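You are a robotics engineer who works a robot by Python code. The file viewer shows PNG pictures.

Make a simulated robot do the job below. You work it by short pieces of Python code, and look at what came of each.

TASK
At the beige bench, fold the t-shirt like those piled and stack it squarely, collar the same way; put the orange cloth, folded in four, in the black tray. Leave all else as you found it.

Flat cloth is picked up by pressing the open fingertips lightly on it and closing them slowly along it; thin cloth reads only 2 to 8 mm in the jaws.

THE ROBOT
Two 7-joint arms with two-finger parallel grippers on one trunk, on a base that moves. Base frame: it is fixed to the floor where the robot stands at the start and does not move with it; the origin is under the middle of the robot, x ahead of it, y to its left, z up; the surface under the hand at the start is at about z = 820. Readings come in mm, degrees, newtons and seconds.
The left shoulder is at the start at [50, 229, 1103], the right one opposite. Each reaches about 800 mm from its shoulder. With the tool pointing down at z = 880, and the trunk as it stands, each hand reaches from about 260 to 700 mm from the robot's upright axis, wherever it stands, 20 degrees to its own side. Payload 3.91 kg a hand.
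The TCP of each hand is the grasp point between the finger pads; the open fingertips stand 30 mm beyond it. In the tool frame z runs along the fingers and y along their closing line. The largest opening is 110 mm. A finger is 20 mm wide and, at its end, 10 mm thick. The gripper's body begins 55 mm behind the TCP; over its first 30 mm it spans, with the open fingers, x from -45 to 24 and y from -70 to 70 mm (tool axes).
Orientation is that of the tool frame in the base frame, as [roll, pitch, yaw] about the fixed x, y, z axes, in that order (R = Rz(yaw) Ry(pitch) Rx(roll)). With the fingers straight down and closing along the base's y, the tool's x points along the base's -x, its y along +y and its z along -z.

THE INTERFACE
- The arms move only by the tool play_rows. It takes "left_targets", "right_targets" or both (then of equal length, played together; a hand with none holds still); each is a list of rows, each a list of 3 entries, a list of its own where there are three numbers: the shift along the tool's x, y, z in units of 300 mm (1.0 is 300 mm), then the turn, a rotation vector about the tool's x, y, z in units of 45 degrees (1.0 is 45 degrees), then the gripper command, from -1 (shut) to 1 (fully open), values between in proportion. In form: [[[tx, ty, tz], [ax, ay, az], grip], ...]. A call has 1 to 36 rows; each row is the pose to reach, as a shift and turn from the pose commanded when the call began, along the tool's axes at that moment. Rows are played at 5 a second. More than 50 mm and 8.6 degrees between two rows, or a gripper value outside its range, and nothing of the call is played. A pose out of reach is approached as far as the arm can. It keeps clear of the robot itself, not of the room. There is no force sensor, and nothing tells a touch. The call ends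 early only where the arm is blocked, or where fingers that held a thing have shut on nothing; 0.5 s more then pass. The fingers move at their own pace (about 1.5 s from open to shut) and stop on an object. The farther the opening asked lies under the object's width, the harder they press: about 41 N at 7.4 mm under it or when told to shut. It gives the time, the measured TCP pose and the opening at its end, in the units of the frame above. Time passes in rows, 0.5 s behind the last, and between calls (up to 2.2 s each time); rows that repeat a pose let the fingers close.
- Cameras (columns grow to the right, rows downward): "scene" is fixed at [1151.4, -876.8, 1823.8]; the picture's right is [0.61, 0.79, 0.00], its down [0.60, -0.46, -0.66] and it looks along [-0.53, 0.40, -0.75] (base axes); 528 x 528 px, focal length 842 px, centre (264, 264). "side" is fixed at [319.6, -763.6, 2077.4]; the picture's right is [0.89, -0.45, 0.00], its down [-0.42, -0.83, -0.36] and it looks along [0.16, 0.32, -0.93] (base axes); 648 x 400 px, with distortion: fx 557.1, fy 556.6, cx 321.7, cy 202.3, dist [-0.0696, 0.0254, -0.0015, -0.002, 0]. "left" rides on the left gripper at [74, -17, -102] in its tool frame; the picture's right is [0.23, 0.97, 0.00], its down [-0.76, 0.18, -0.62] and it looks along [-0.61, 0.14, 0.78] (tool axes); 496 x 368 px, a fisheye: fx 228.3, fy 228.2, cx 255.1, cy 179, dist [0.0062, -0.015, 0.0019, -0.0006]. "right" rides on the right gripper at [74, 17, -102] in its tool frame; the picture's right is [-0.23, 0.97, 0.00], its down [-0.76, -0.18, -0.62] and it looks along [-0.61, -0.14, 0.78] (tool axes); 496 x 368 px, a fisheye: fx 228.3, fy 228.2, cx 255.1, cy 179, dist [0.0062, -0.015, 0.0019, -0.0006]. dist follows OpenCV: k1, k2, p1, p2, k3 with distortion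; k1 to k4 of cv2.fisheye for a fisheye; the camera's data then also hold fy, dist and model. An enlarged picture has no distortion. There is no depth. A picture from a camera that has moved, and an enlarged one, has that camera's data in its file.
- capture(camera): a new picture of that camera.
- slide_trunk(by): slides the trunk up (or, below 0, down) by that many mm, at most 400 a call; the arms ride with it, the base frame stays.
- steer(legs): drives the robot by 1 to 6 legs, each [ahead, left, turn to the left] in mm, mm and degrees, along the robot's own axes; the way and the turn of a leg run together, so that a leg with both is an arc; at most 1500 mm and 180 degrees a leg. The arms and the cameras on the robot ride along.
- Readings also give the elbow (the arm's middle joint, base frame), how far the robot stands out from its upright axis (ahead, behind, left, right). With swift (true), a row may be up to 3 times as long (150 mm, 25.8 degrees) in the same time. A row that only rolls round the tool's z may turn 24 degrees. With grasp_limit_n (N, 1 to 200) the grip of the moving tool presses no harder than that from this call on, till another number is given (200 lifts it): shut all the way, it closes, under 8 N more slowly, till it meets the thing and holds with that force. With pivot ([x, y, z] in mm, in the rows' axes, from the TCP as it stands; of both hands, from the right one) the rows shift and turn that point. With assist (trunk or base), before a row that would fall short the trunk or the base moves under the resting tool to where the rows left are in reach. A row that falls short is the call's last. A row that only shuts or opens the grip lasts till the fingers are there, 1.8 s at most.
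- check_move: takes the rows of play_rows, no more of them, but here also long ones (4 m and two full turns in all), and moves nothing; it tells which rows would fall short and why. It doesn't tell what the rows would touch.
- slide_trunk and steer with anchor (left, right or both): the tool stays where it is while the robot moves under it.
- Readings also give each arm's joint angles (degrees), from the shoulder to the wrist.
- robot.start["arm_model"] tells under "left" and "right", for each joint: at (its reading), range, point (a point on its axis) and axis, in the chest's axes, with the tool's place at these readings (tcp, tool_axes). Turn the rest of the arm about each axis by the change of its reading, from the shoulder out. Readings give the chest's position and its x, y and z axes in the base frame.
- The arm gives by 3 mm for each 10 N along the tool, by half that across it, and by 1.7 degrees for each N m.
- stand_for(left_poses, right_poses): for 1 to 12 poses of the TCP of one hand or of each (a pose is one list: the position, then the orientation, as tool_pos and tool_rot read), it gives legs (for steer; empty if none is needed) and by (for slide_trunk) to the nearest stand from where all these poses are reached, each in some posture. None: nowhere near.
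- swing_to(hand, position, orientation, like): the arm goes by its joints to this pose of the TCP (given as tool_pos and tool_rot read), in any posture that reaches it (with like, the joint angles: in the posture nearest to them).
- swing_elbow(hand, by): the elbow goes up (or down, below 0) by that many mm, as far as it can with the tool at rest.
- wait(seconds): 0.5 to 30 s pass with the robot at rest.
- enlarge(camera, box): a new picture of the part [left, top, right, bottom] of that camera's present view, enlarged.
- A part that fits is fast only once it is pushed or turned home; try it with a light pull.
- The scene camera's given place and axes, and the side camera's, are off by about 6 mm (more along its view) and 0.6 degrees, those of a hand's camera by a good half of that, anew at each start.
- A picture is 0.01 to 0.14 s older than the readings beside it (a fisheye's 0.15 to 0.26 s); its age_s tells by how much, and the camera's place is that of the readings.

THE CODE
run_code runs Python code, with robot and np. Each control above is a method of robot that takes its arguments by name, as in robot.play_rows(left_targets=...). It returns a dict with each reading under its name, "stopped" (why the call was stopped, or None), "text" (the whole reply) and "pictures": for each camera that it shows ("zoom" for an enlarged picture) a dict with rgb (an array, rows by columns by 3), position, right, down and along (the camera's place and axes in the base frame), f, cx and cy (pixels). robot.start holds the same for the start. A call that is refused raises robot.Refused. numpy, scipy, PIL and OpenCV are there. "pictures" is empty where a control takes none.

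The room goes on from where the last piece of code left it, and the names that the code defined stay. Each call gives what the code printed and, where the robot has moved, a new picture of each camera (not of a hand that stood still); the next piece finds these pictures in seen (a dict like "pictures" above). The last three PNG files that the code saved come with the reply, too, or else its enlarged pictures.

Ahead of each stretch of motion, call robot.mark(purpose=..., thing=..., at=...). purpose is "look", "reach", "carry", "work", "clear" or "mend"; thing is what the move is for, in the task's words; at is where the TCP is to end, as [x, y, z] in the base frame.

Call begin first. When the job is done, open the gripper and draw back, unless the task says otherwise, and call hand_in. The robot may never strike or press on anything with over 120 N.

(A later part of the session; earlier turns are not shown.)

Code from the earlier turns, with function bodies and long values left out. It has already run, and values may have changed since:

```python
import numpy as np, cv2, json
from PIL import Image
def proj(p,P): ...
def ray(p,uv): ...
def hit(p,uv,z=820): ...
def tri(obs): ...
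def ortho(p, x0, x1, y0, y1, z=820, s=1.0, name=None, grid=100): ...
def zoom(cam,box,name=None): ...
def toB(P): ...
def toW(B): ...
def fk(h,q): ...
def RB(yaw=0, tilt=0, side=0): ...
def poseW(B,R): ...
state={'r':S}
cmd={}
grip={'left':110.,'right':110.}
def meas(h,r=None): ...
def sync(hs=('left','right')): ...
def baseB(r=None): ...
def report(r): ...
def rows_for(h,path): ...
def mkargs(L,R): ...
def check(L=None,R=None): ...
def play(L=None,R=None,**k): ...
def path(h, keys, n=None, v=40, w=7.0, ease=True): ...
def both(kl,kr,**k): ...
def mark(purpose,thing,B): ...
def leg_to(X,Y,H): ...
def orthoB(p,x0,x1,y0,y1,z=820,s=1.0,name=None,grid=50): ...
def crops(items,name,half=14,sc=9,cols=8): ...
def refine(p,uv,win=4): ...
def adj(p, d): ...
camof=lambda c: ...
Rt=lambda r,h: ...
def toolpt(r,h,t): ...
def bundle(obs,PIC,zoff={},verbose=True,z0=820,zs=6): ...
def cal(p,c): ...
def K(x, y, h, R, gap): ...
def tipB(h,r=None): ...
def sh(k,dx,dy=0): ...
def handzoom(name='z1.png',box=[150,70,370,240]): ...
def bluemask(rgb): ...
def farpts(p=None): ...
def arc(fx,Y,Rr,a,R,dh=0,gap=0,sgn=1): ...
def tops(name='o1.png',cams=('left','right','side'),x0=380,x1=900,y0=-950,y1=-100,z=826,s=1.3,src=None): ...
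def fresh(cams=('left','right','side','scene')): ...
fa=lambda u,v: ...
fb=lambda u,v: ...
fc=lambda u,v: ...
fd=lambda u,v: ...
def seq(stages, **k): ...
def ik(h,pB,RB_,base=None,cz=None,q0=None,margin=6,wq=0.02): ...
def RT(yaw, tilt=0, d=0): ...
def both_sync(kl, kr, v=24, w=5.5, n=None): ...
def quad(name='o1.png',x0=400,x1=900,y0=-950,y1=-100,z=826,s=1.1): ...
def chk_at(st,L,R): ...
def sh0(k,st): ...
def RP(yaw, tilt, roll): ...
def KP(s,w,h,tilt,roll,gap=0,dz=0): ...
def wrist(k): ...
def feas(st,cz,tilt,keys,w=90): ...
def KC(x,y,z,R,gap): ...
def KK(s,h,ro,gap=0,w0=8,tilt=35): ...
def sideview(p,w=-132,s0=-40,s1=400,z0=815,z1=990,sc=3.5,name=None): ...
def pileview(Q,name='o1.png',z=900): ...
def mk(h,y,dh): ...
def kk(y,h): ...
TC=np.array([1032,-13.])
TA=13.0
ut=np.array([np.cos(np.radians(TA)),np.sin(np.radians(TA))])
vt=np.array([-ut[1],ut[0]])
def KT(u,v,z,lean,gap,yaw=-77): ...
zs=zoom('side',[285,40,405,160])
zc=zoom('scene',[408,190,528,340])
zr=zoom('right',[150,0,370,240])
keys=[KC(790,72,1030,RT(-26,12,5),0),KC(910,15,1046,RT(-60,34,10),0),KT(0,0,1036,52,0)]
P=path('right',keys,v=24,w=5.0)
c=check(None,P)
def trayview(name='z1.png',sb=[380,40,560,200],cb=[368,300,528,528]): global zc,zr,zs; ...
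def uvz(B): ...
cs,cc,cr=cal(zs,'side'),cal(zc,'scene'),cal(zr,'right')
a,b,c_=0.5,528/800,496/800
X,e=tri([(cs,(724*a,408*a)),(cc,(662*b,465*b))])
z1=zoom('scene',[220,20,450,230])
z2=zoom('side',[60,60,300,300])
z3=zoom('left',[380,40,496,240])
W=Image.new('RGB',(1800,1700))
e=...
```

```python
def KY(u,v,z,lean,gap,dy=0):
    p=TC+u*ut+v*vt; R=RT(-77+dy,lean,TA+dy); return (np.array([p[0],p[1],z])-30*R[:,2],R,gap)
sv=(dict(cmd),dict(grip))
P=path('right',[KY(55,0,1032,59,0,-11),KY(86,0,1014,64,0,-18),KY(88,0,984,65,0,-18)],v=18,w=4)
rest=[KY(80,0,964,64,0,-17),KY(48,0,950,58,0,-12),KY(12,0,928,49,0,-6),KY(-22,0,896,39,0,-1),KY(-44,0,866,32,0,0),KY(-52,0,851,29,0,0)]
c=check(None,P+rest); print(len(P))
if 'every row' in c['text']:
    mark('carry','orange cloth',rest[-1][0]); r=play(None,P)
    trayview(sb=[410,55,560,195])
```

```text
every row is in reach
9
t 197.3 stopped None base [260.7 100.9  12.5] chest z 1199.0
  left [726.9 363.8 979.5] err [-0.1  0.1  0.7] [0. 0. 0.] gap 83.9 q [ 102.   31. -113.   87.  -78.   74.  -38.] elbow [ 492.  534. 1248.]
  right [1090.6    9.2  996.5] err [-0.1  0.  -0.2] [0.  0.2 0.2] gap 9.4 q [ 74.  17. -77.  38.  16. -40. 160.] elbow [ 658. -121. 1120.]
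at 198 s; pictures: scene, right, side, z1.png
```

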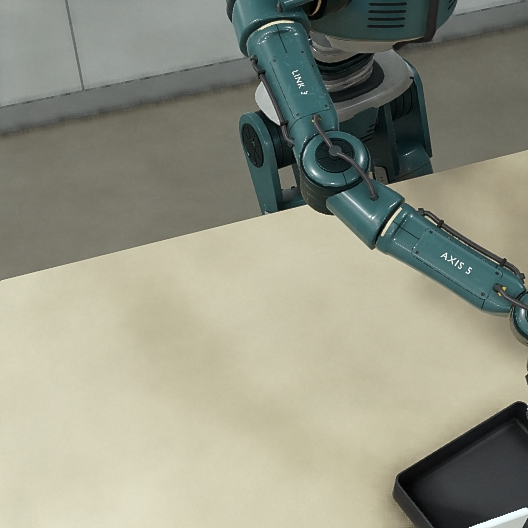

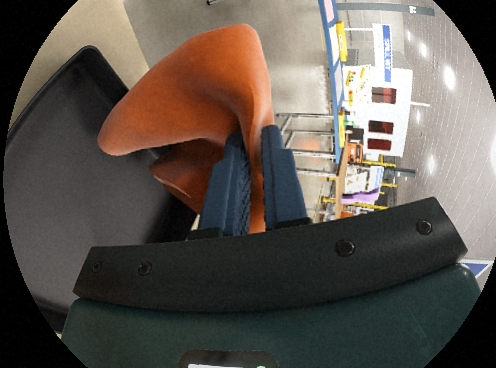

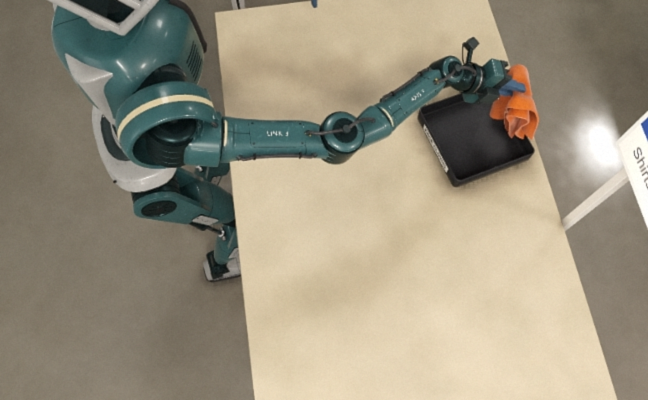

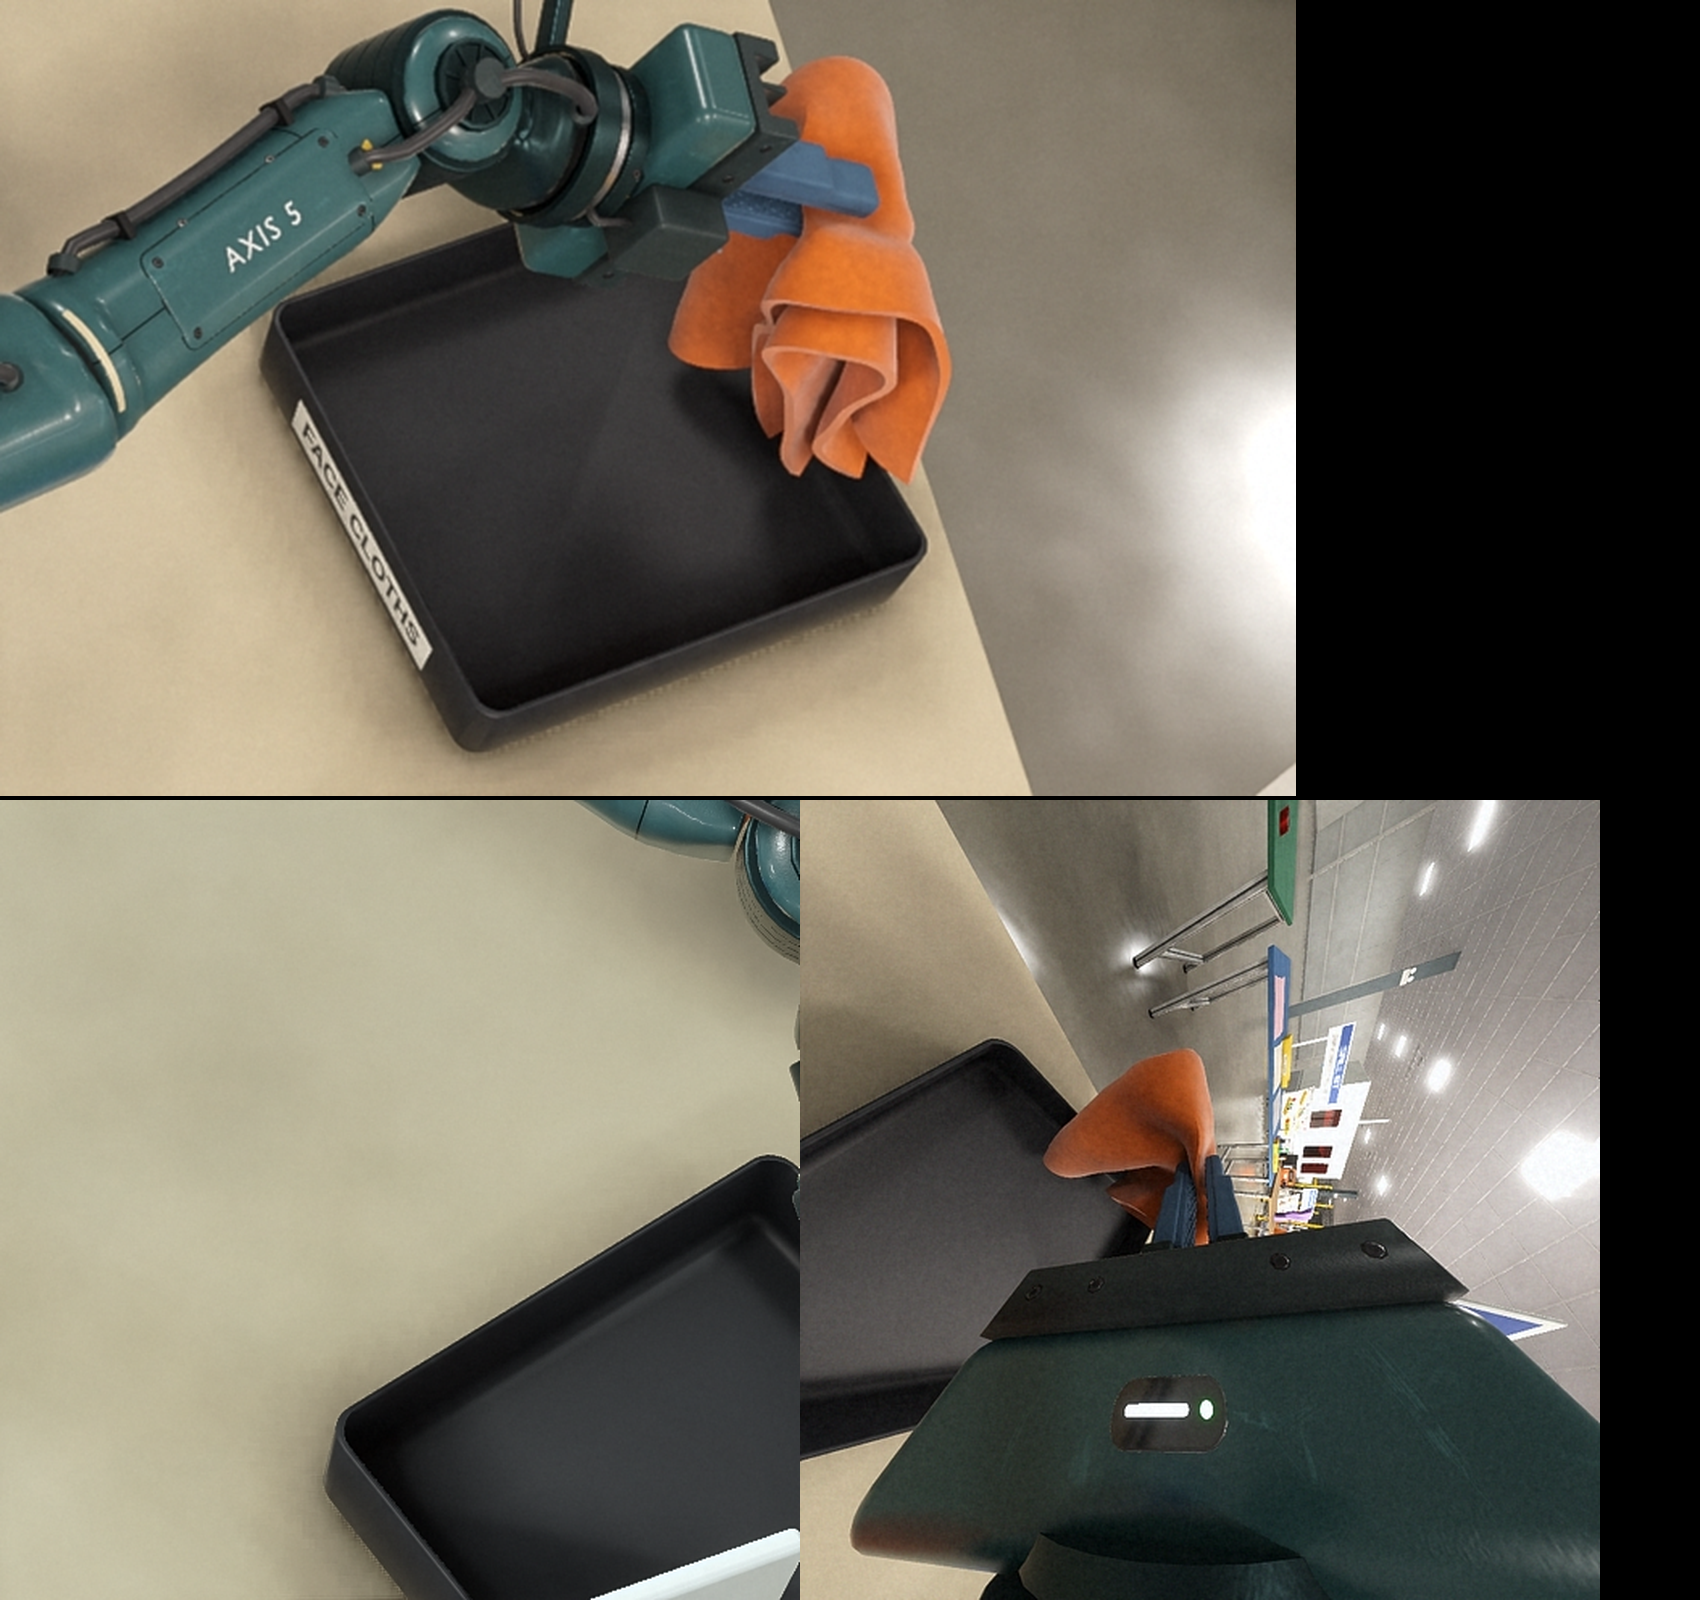

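```python
cs,cr=cal(zs,'side'),cal(zr,'right')
X,e=tri([(cs,(672*a,348*a)),(cr,(245*c_,360*c_))]); print('lower folded corner',uvz(toB(X)),e)
X,e=tri([(cs,(772*a,437*a)),(cr,(308*c_,388*c_))]); print('lower outer open corner',uvz(toB(X)),e)
for n,uv in[('outer lower',(772,437)),('inner lower',(795,475)),('inner upper',(860,477)),('outer upper',(910,483))]:
    print(n,[uvz(toB(hit(cs,(uv[0]*a,uv[1]*a),z))) for z in(830,845,860)])
Image.fromarray(zoom('side',[475,58,555,148])['rgb']).resize((1296,796),Image.LANCZOS).save('s1.png')
Image.fromarray(zoom('right',[70,20,300,250])['rgb']).resize((992,992),Image.LANCZOS).save('s2.png')
```

```text
lower folded corner [ 65.  32. 847.] [np.float64(2.9), np.float64(2.9)]
lower outer open corner [ 79. -28. 856.] [np.float64(1.7), np.float64(1.7)]
outer lower [array([ 92., -18., 830.]), array([ 83., -24., 845.]), array([ 75., -29., 860.])]
inner lower [array([ 92., -39., 830.]), array([ 83., -44., 845.]), array([ 75., -50., 860.])]
inner upper [array([119., -51., 830.]), array([110., -56., 845.]), array([101., -61., 860.])]
outer upper [array([138., -62., 830.]), array([129., -67., 845.]), array([120., -72., 860.])]
at 198 s; pictures: s1.png, s2.png
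```

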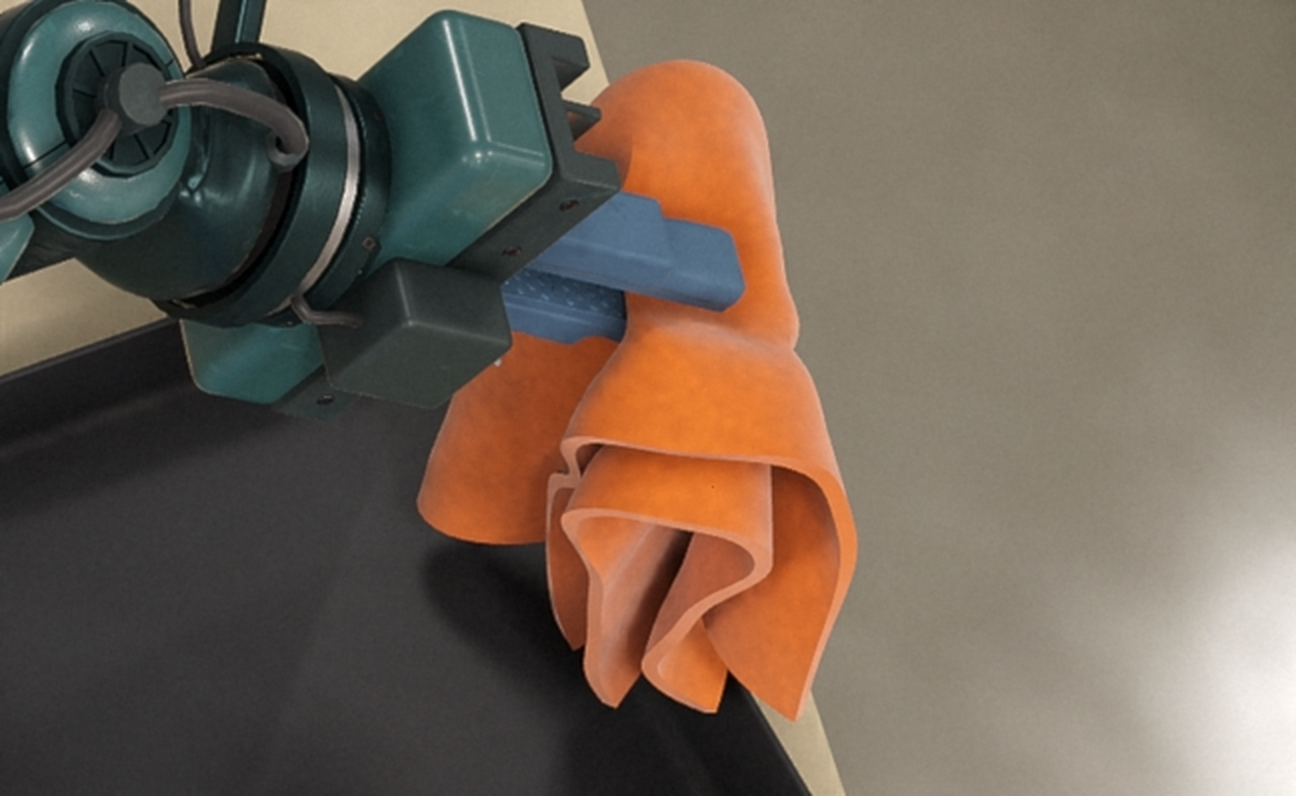

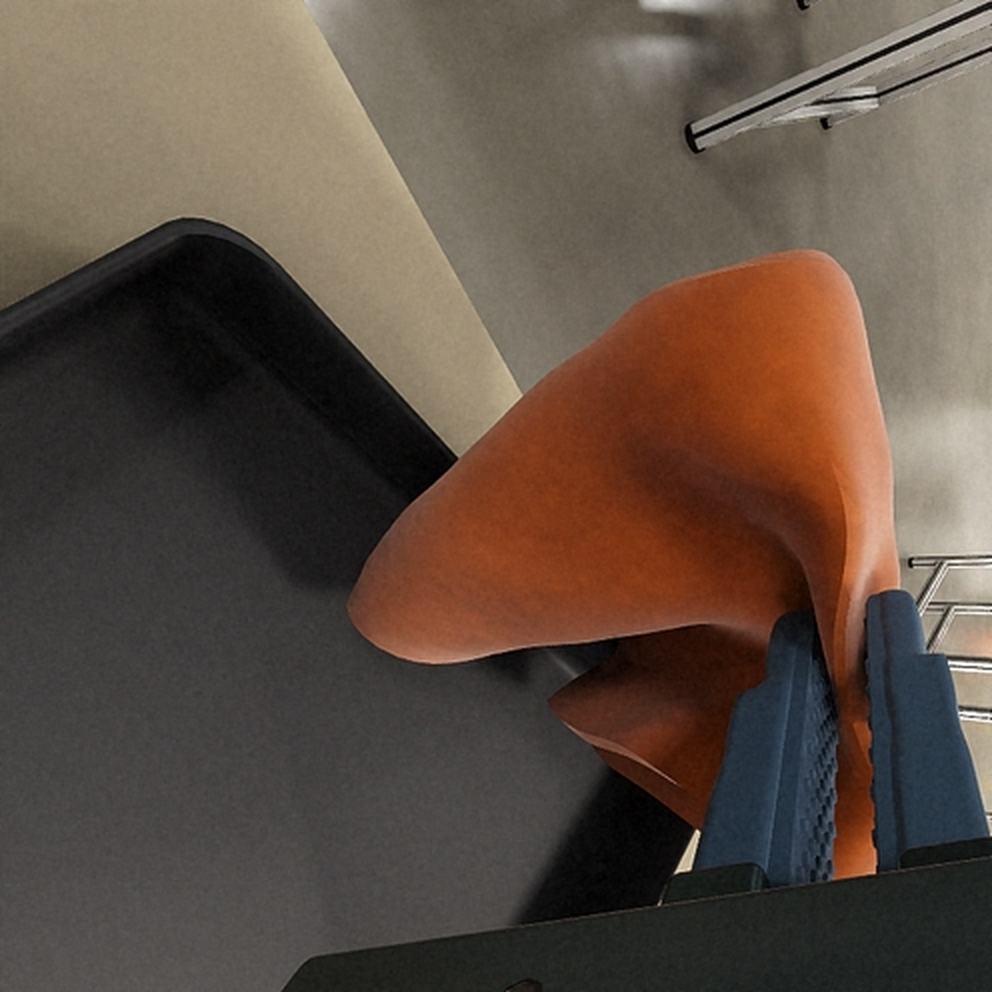

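```python
P=path('right',[KY(82,0,963,64,0,-17),KY(62,0,952,61,0,-14),KY(36,0,942,56,0,-9),KY(12,0,926,49,0,-5)],v=13,w=3)
c=check(None,P); print(len(P))
if 'every row' in c['text']:
    r=play(None,P)
    trayview(sb=[410,55,560,195])
    Image.fromarray(zoom('side',[455,70,545,160])['rgb']).resize((1296,796),Image.LANCZOS).save('s1.png')
    Image.fromarray(zoom('right',[70,0,320,250])['rgb']).resize((992,992),Image.LANCZOS).save('s2.png')
```

```text
every row is in reach
11
t 200.7 stopped None base [260.7 100.9  12.5] chest z 1199.2
  left [726.9 363.8 979.6] err [-0.1  0.1  0.8] [0. 0. 0.] gap 83.9 q [ 102.   31. -113.   87.  -78.   74.  -38.] elbow [ 492.  534. 1248.]
  right [1021.8  -14.2  945.3] err [ 0.6 -0.7 -0.4] [ 0. -0.  0.] gap 9.2 q [ 68.  34. -73.  62.  38. -46. 136.] elbow [ 637. -209. 1102.]
at 201 s; pictures: scene, right, side, z1.png, s1.png, s2.png
```

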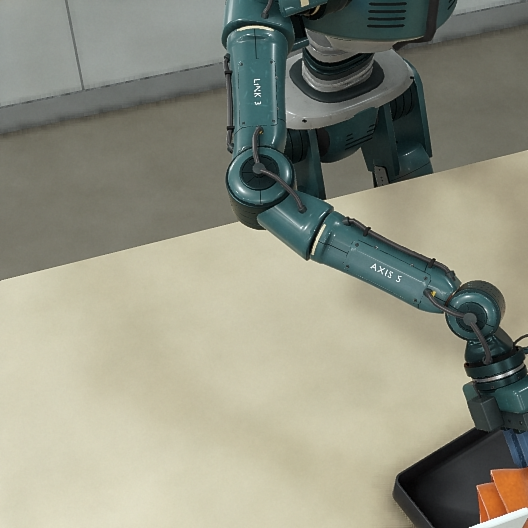

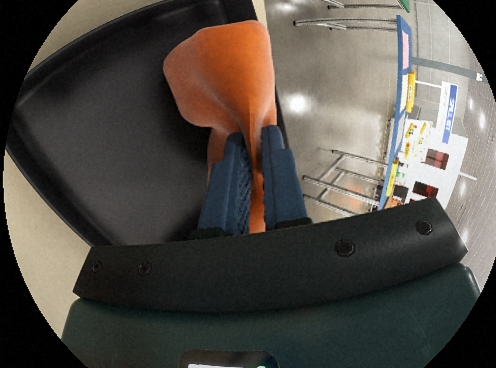

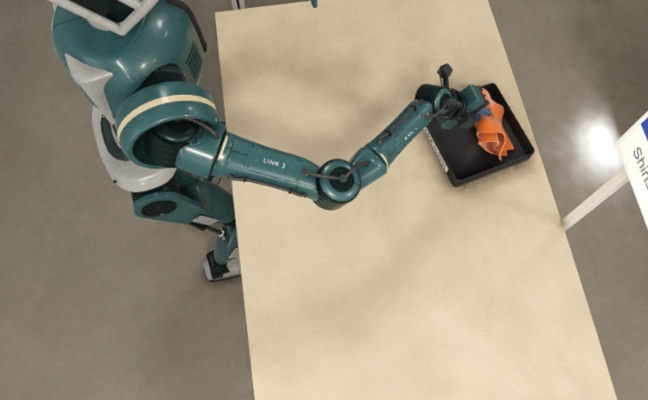

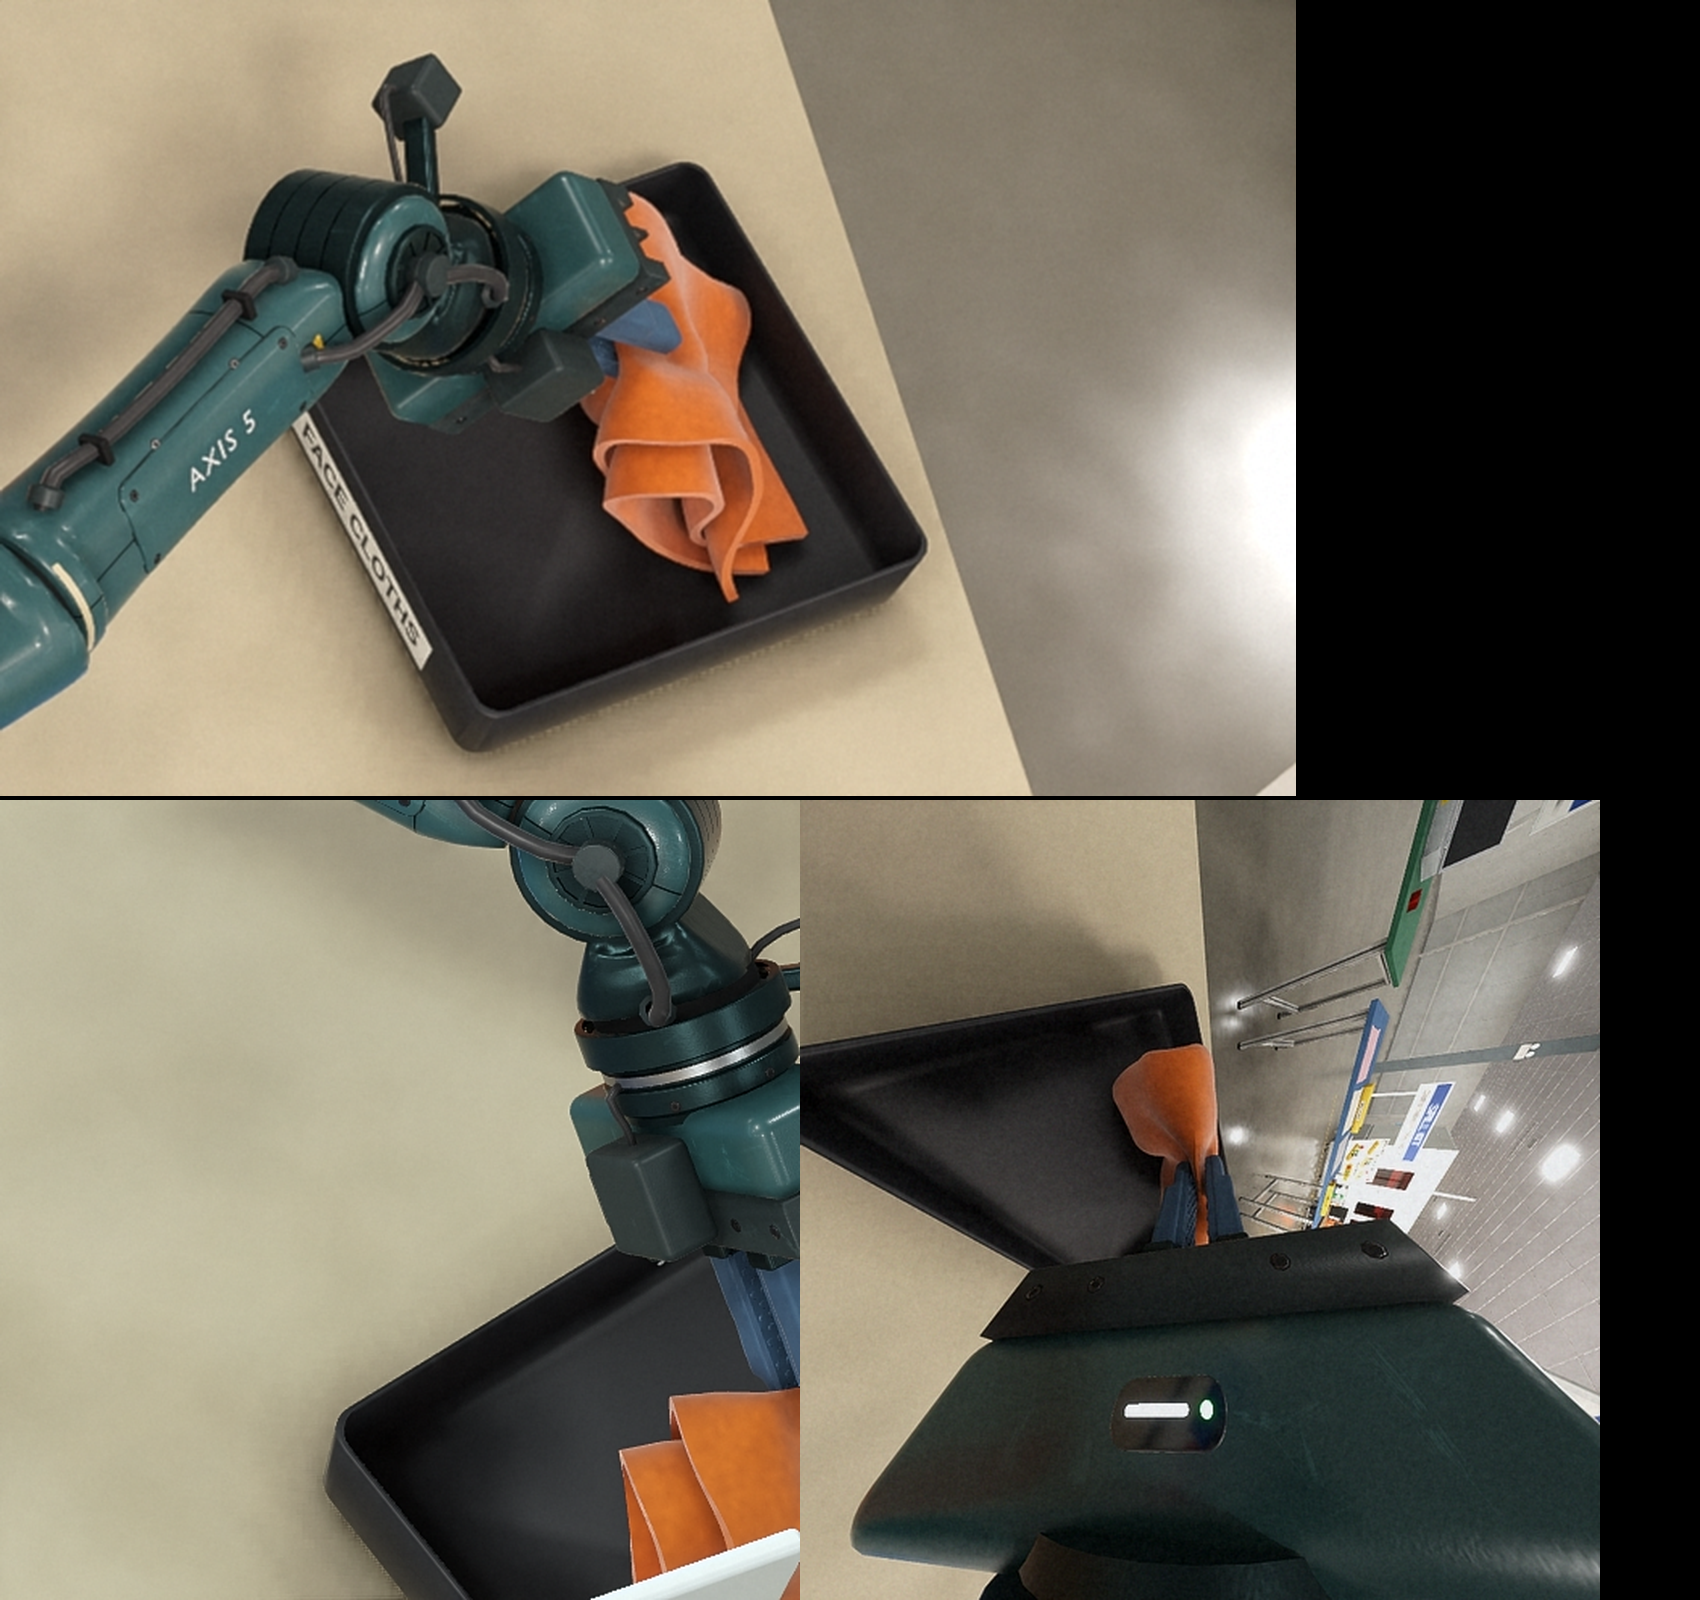

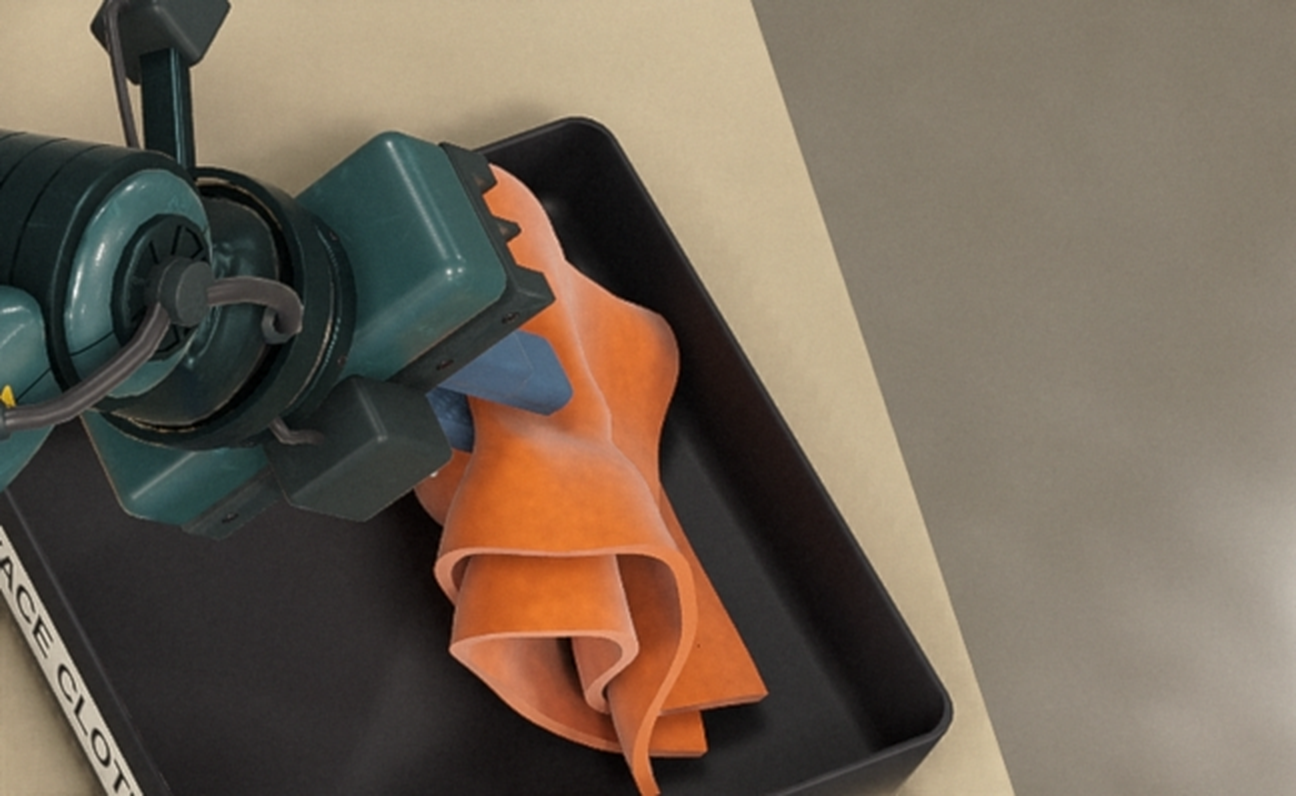

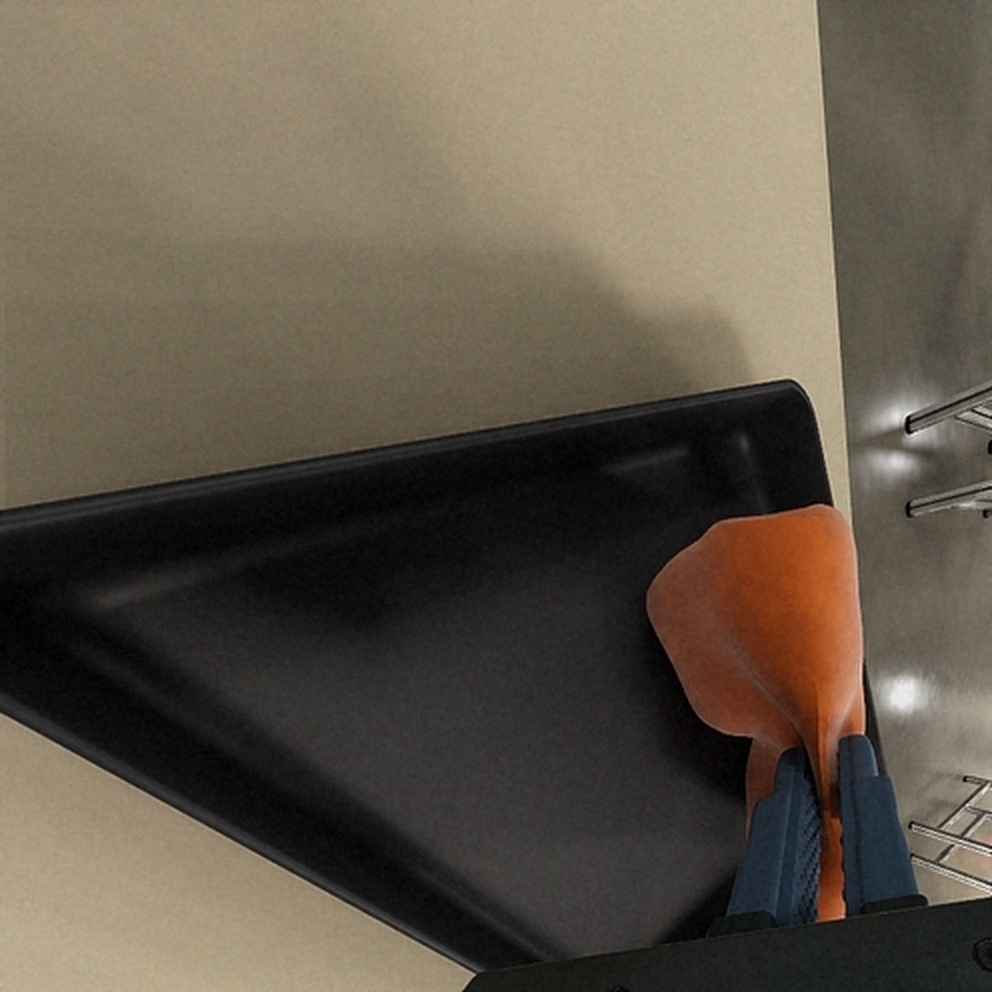

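```python
z=zoom('side',[470,100,530,166]); cs=cal(z,'side')
Image.fromarray(z['rgb']).resize((1620,995),Image.LANCZOS).save('s1.png')
cs=cal(zs,'side')
for n,uv in[('standing corner',(735,601)),('inner lower',(768,573)),('far corner',(807,535)),('folded upper',(748,315)),('bulge',(585,405))]:
    print(n,[uvz(toB(hit(cs,(uv[0]*a,uv[1]*a),z))) for z in(824,835,850)])
z=zoom('right',[150,10,290,190]); im=np.clip(z['rgb'].astype(float)/255,0,1)**0.6
Image.fromarray((im*255).astype(np.uint8)).resize((992,992),Image.LANCZOS).save('s2.png')
cr=cal(zr,'right')
for n,uv in[('bulge',(313,295)),('low',(340,345)),('notch',(363,356))]:
    print(n,[uvz(toB(hit(cr,(uv[0]*c_,uv[1]*c_),z))) for z in(824,840,860,880)])
```

```text
standing corner [array([ 40., -83., 824.]), array([ 34., -87., 835.]), array([ 26., -92., 850.])]
inner lower [array([ 60., -76., 824.]), array([ 54., -80., 835.]), array([ 46., -85., 850.])]
far corner [array([ 86., -66., 824.]), array([ 79., -69., 835.]), array([ 71., -74., 850.])]
folded upper [array([116.,  45., 824.]), array([109.,  40., 835.]), array([100.,  34., 850.])]
bulge [array([ 23.,  30., 824.]), array([ 17.,  26., 835.]), array([ 10.,  19., 850.])]
bulge [array([ 28.,  51., 824.]), array([ 21.,  53., 840.]), array([ 11.,  55., 860.]), array([  2.,  57., 880.])]
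low [array([ 28.,   0., 824.]), array([ 20.,   6., 840.]), array([ 11.,  13., 860.]), array([  2.,  21., 880.])]
notch [array([ 48., -26., 824.]), array([ 39., -18., 840.]), array([ 28.,  -8., 860.]), array([ 16.,   2., 880.])]
at 201 s; pictures: s1.png, s2.png
```

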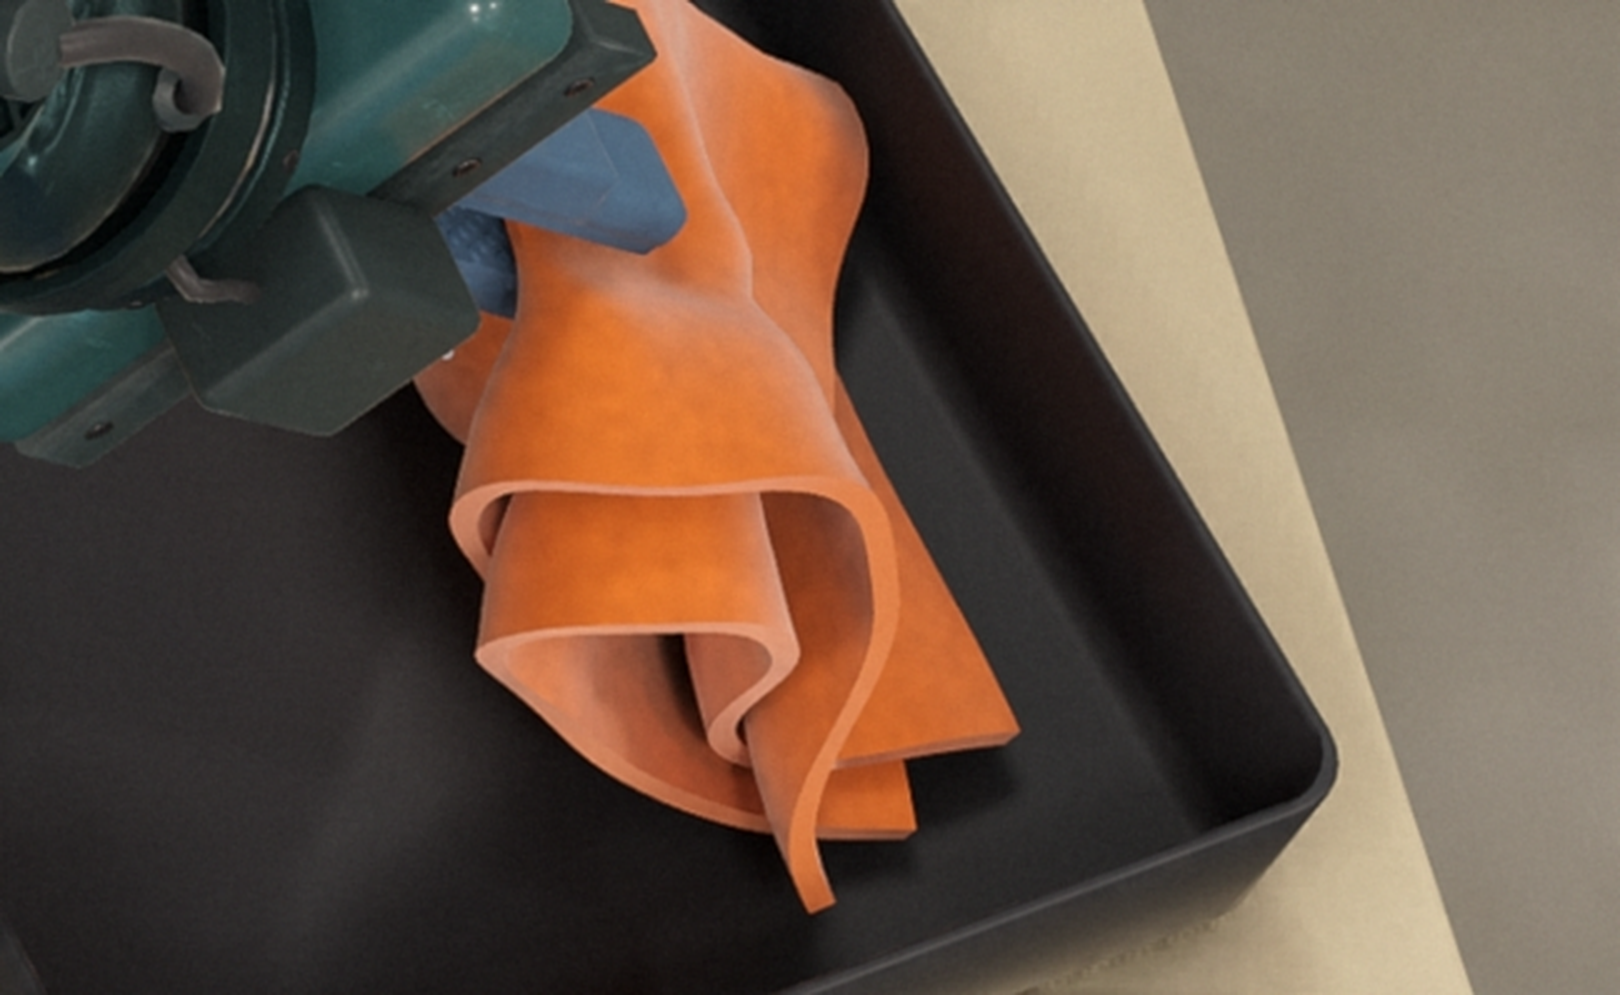

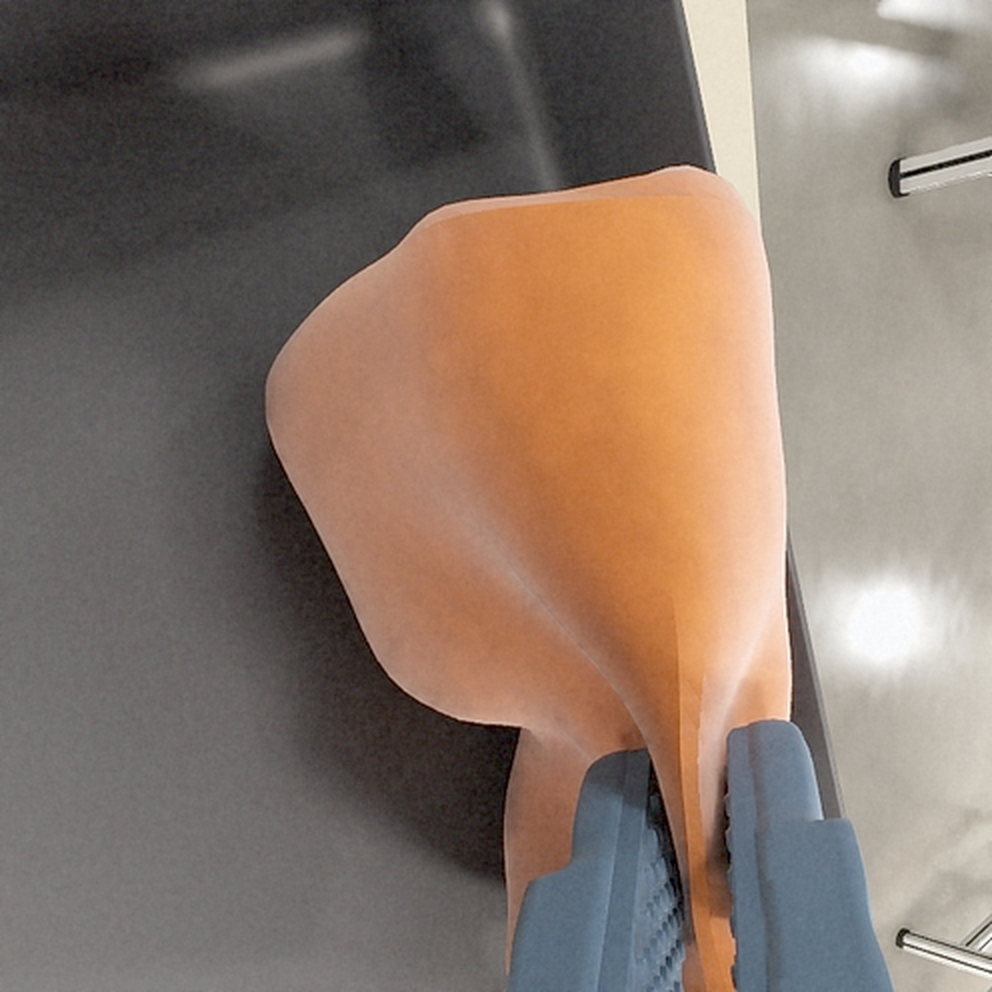

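```python
P=path('right',[KY(-14,-5,912,42,0,-2),KY(-38,-8,888,34,0,0)],v=12,w=3)
c=check(None,P); print(len(P))
def look2():
    global zs,zr
    zs=zoom('side',[440,85,540,175]); zr=zoom('right',[70,0,370,260])
    Image.fromarray(zs['rgb']).resize((1458,896),Image.LANCZOS).save('s1.png')
    im=np.clip(zr['rgb'].astype(float)/255,0,1)**0.7
    W=Image.new('RGB',(1800,900)); W.paste(Image.fromarray((im*255).astype(np.uint8)).resize((900,900),Image.LANCZOS),(0,0))
    W.paste(Image.fromarray(zoom('scene',[398,398,528,528])['rgb']).resize((900,900),Image.LANCZOS),(900,0)); W.save('s2.png')
if 'every row' in c['text']:
    r=play(None,P); look2()
```

```text
every row is in reach
7
t 202.9 stopped None base [260.7 100.9  12.5] chest z 1198.6
  left [726.8 363.8 979.7] err [-0.2  0.   0.9] [0. 0. 0.] gap 83.9 q [ 102.   31. -113.   87.  -78.   74.  -38.] elbow [ 492.  534. 1248.]
  right [980.5 -33.7 913.5] err [ 0.1 -0.6  0.6] [-0.1  0.2  0.1] gap 8.8 q [ 68.  37. -74.  64.  57. -54. 121.] elbow [ 632. -227. 1107.]
at 203 s; pictures: scene, right, side, s1.png, s2.png
```

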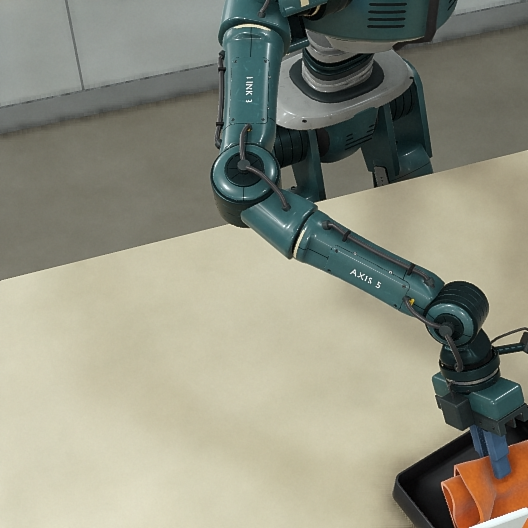

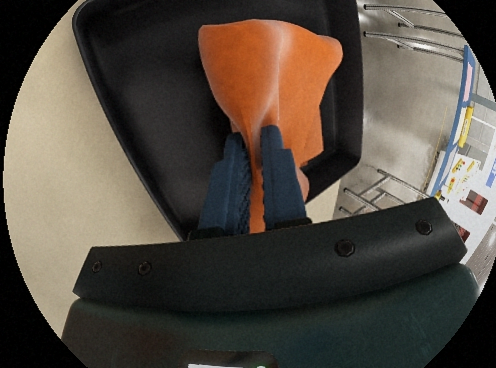

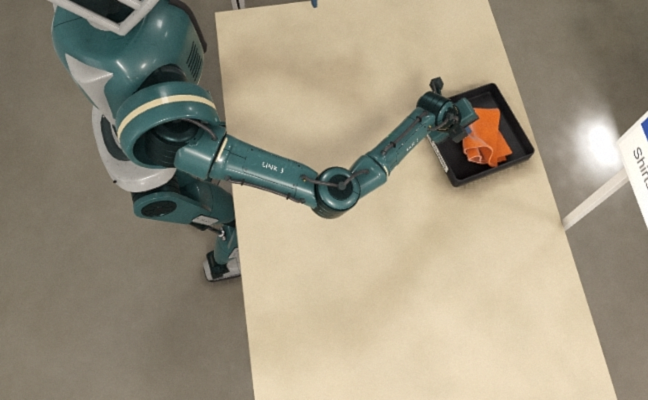

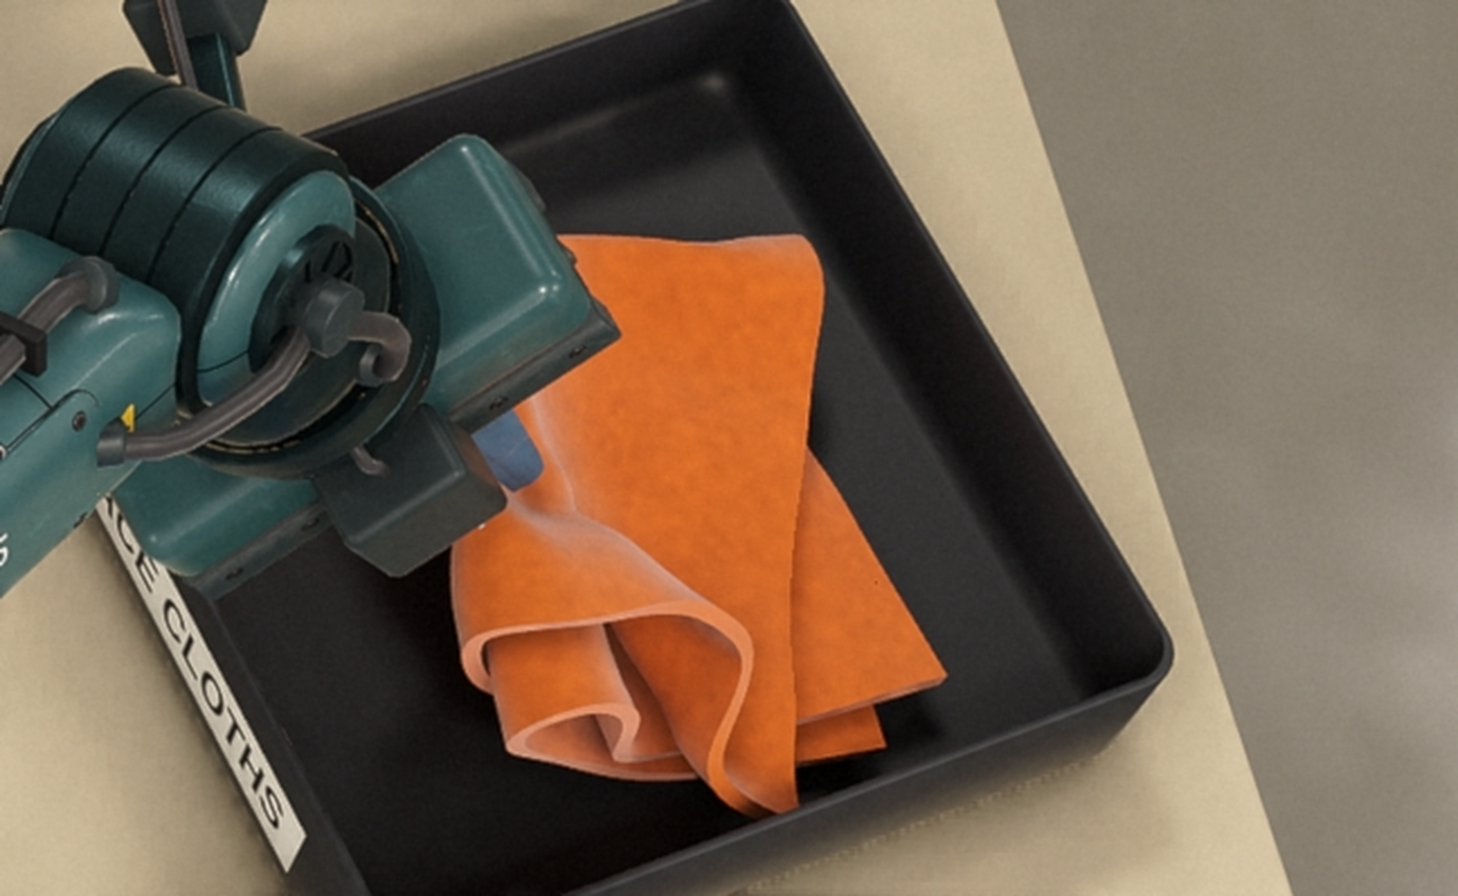

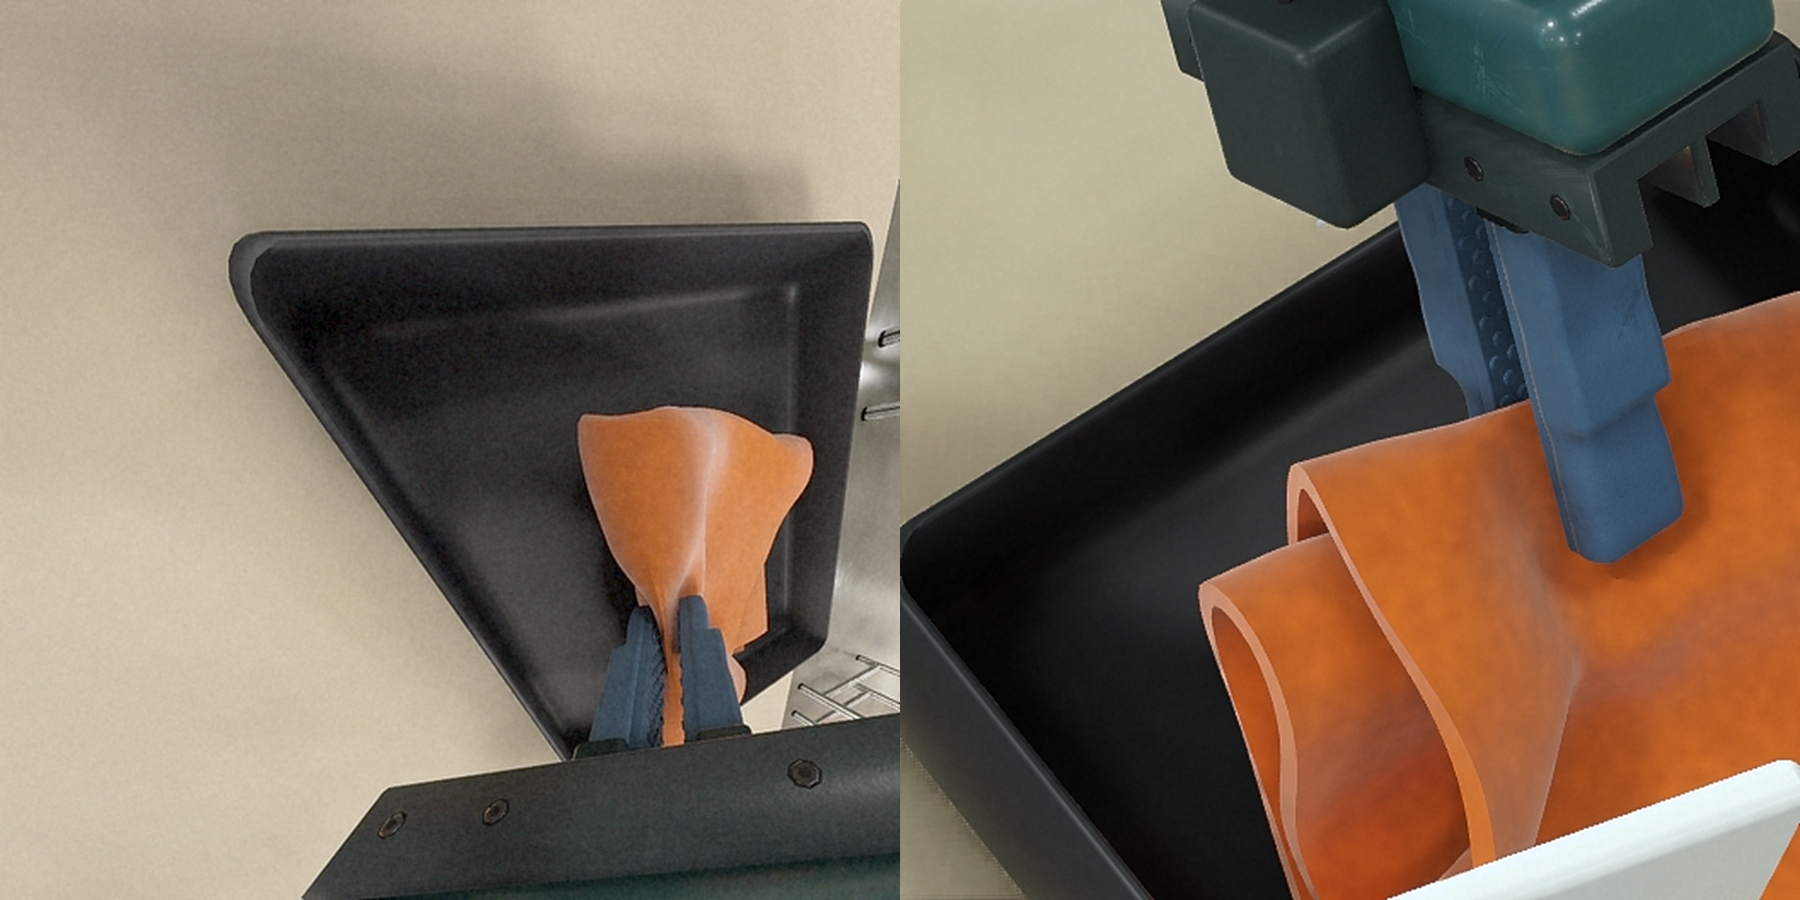

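```python
keys=[KY(-22,-4,930,34,0),KY(-16,0,990,32,0),KY(-50,0,1040,24,0),KY(-180,0,1042,6,0),KY(-330,0,1020,-6,0),KY(-400,0,992,-10,0)]
P=path('right',keys,v=30,w=5); print(len(P))
run=[KY(-380,0,962,-12,0),KY(-320,0,945,-14,0),KY(-250,0,915,-14,0),KY(-170,0,900,-8,0),KY(-110,0,900,2,0),KY(-50,0,895,16,0),KY(0,0,880,30,0),KY(38,0,858,42,0)]
c=check(None,P+run)
if 'every row' in c['text']:
    mark('mend','orange cloth',P[-1][0]); r=play(None,P)
    def look3(cb=None,sb=None):
        global zs,zc,zr
        t=toW(tipB('right')-np.array([0,0,50])); F=fresh(('side','scene'))
        us=proj(F['side'],t); uc=proj(F['scene'],t)
        sb=sb or [int(us[0]-70),int(max(0,us[1]-50)),int(us[0]+70),int(max(0,us[1]-50)+100)]
        x0=int(min(max(uc[0]-95,0),528-190)); y0=int(min(max(uc[1]-95,0),528-190)); cb=cb or [x0,y0,x0+190,y0+190]
        zs=zoom('side',sb); zc=zoom('scene',cb); zr=zoom('right',[90,0,400,260])
        W=Image.new('RGB',(1800,1700)); W.paste(Image.fromarray(zc['rgb']).resize((900,900),Image.LANCZOS),(0,0)); W.paste(Image.fromarray(zr['rgb']).resize((900,900),Image.LANCZOS),(900,0))
        W.paste(Image.fromarray(zs['rgb']).resize((1296,796),Image.LANCZOS),(0,900)); W.save('z1.png')
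    look3()
```

```text
22
every row is in reach
t 207.8 stopped None base [260.7 100.9  12.5] chest z 1199.2
  left [727.  364.  979.5] err [-0.1  0.2  0.7] [0. 0. 0.] gap 83.9 q [ 102.   31. -113.   87.  -78.   74.  -38.] elbow [ 492.  534. 1248.]
  right [ 647.6 -102.3 1021. ] err [ 0.3 -0.5 -0.5] [ 0.1  0.1 -0.1] gap 7.7 q [  73.   69.  -69.  124.   96. -104.  145.] elbow [ 542. -360. 1169.]
at 209 s; pictures: scene, right, side, z1.png
```

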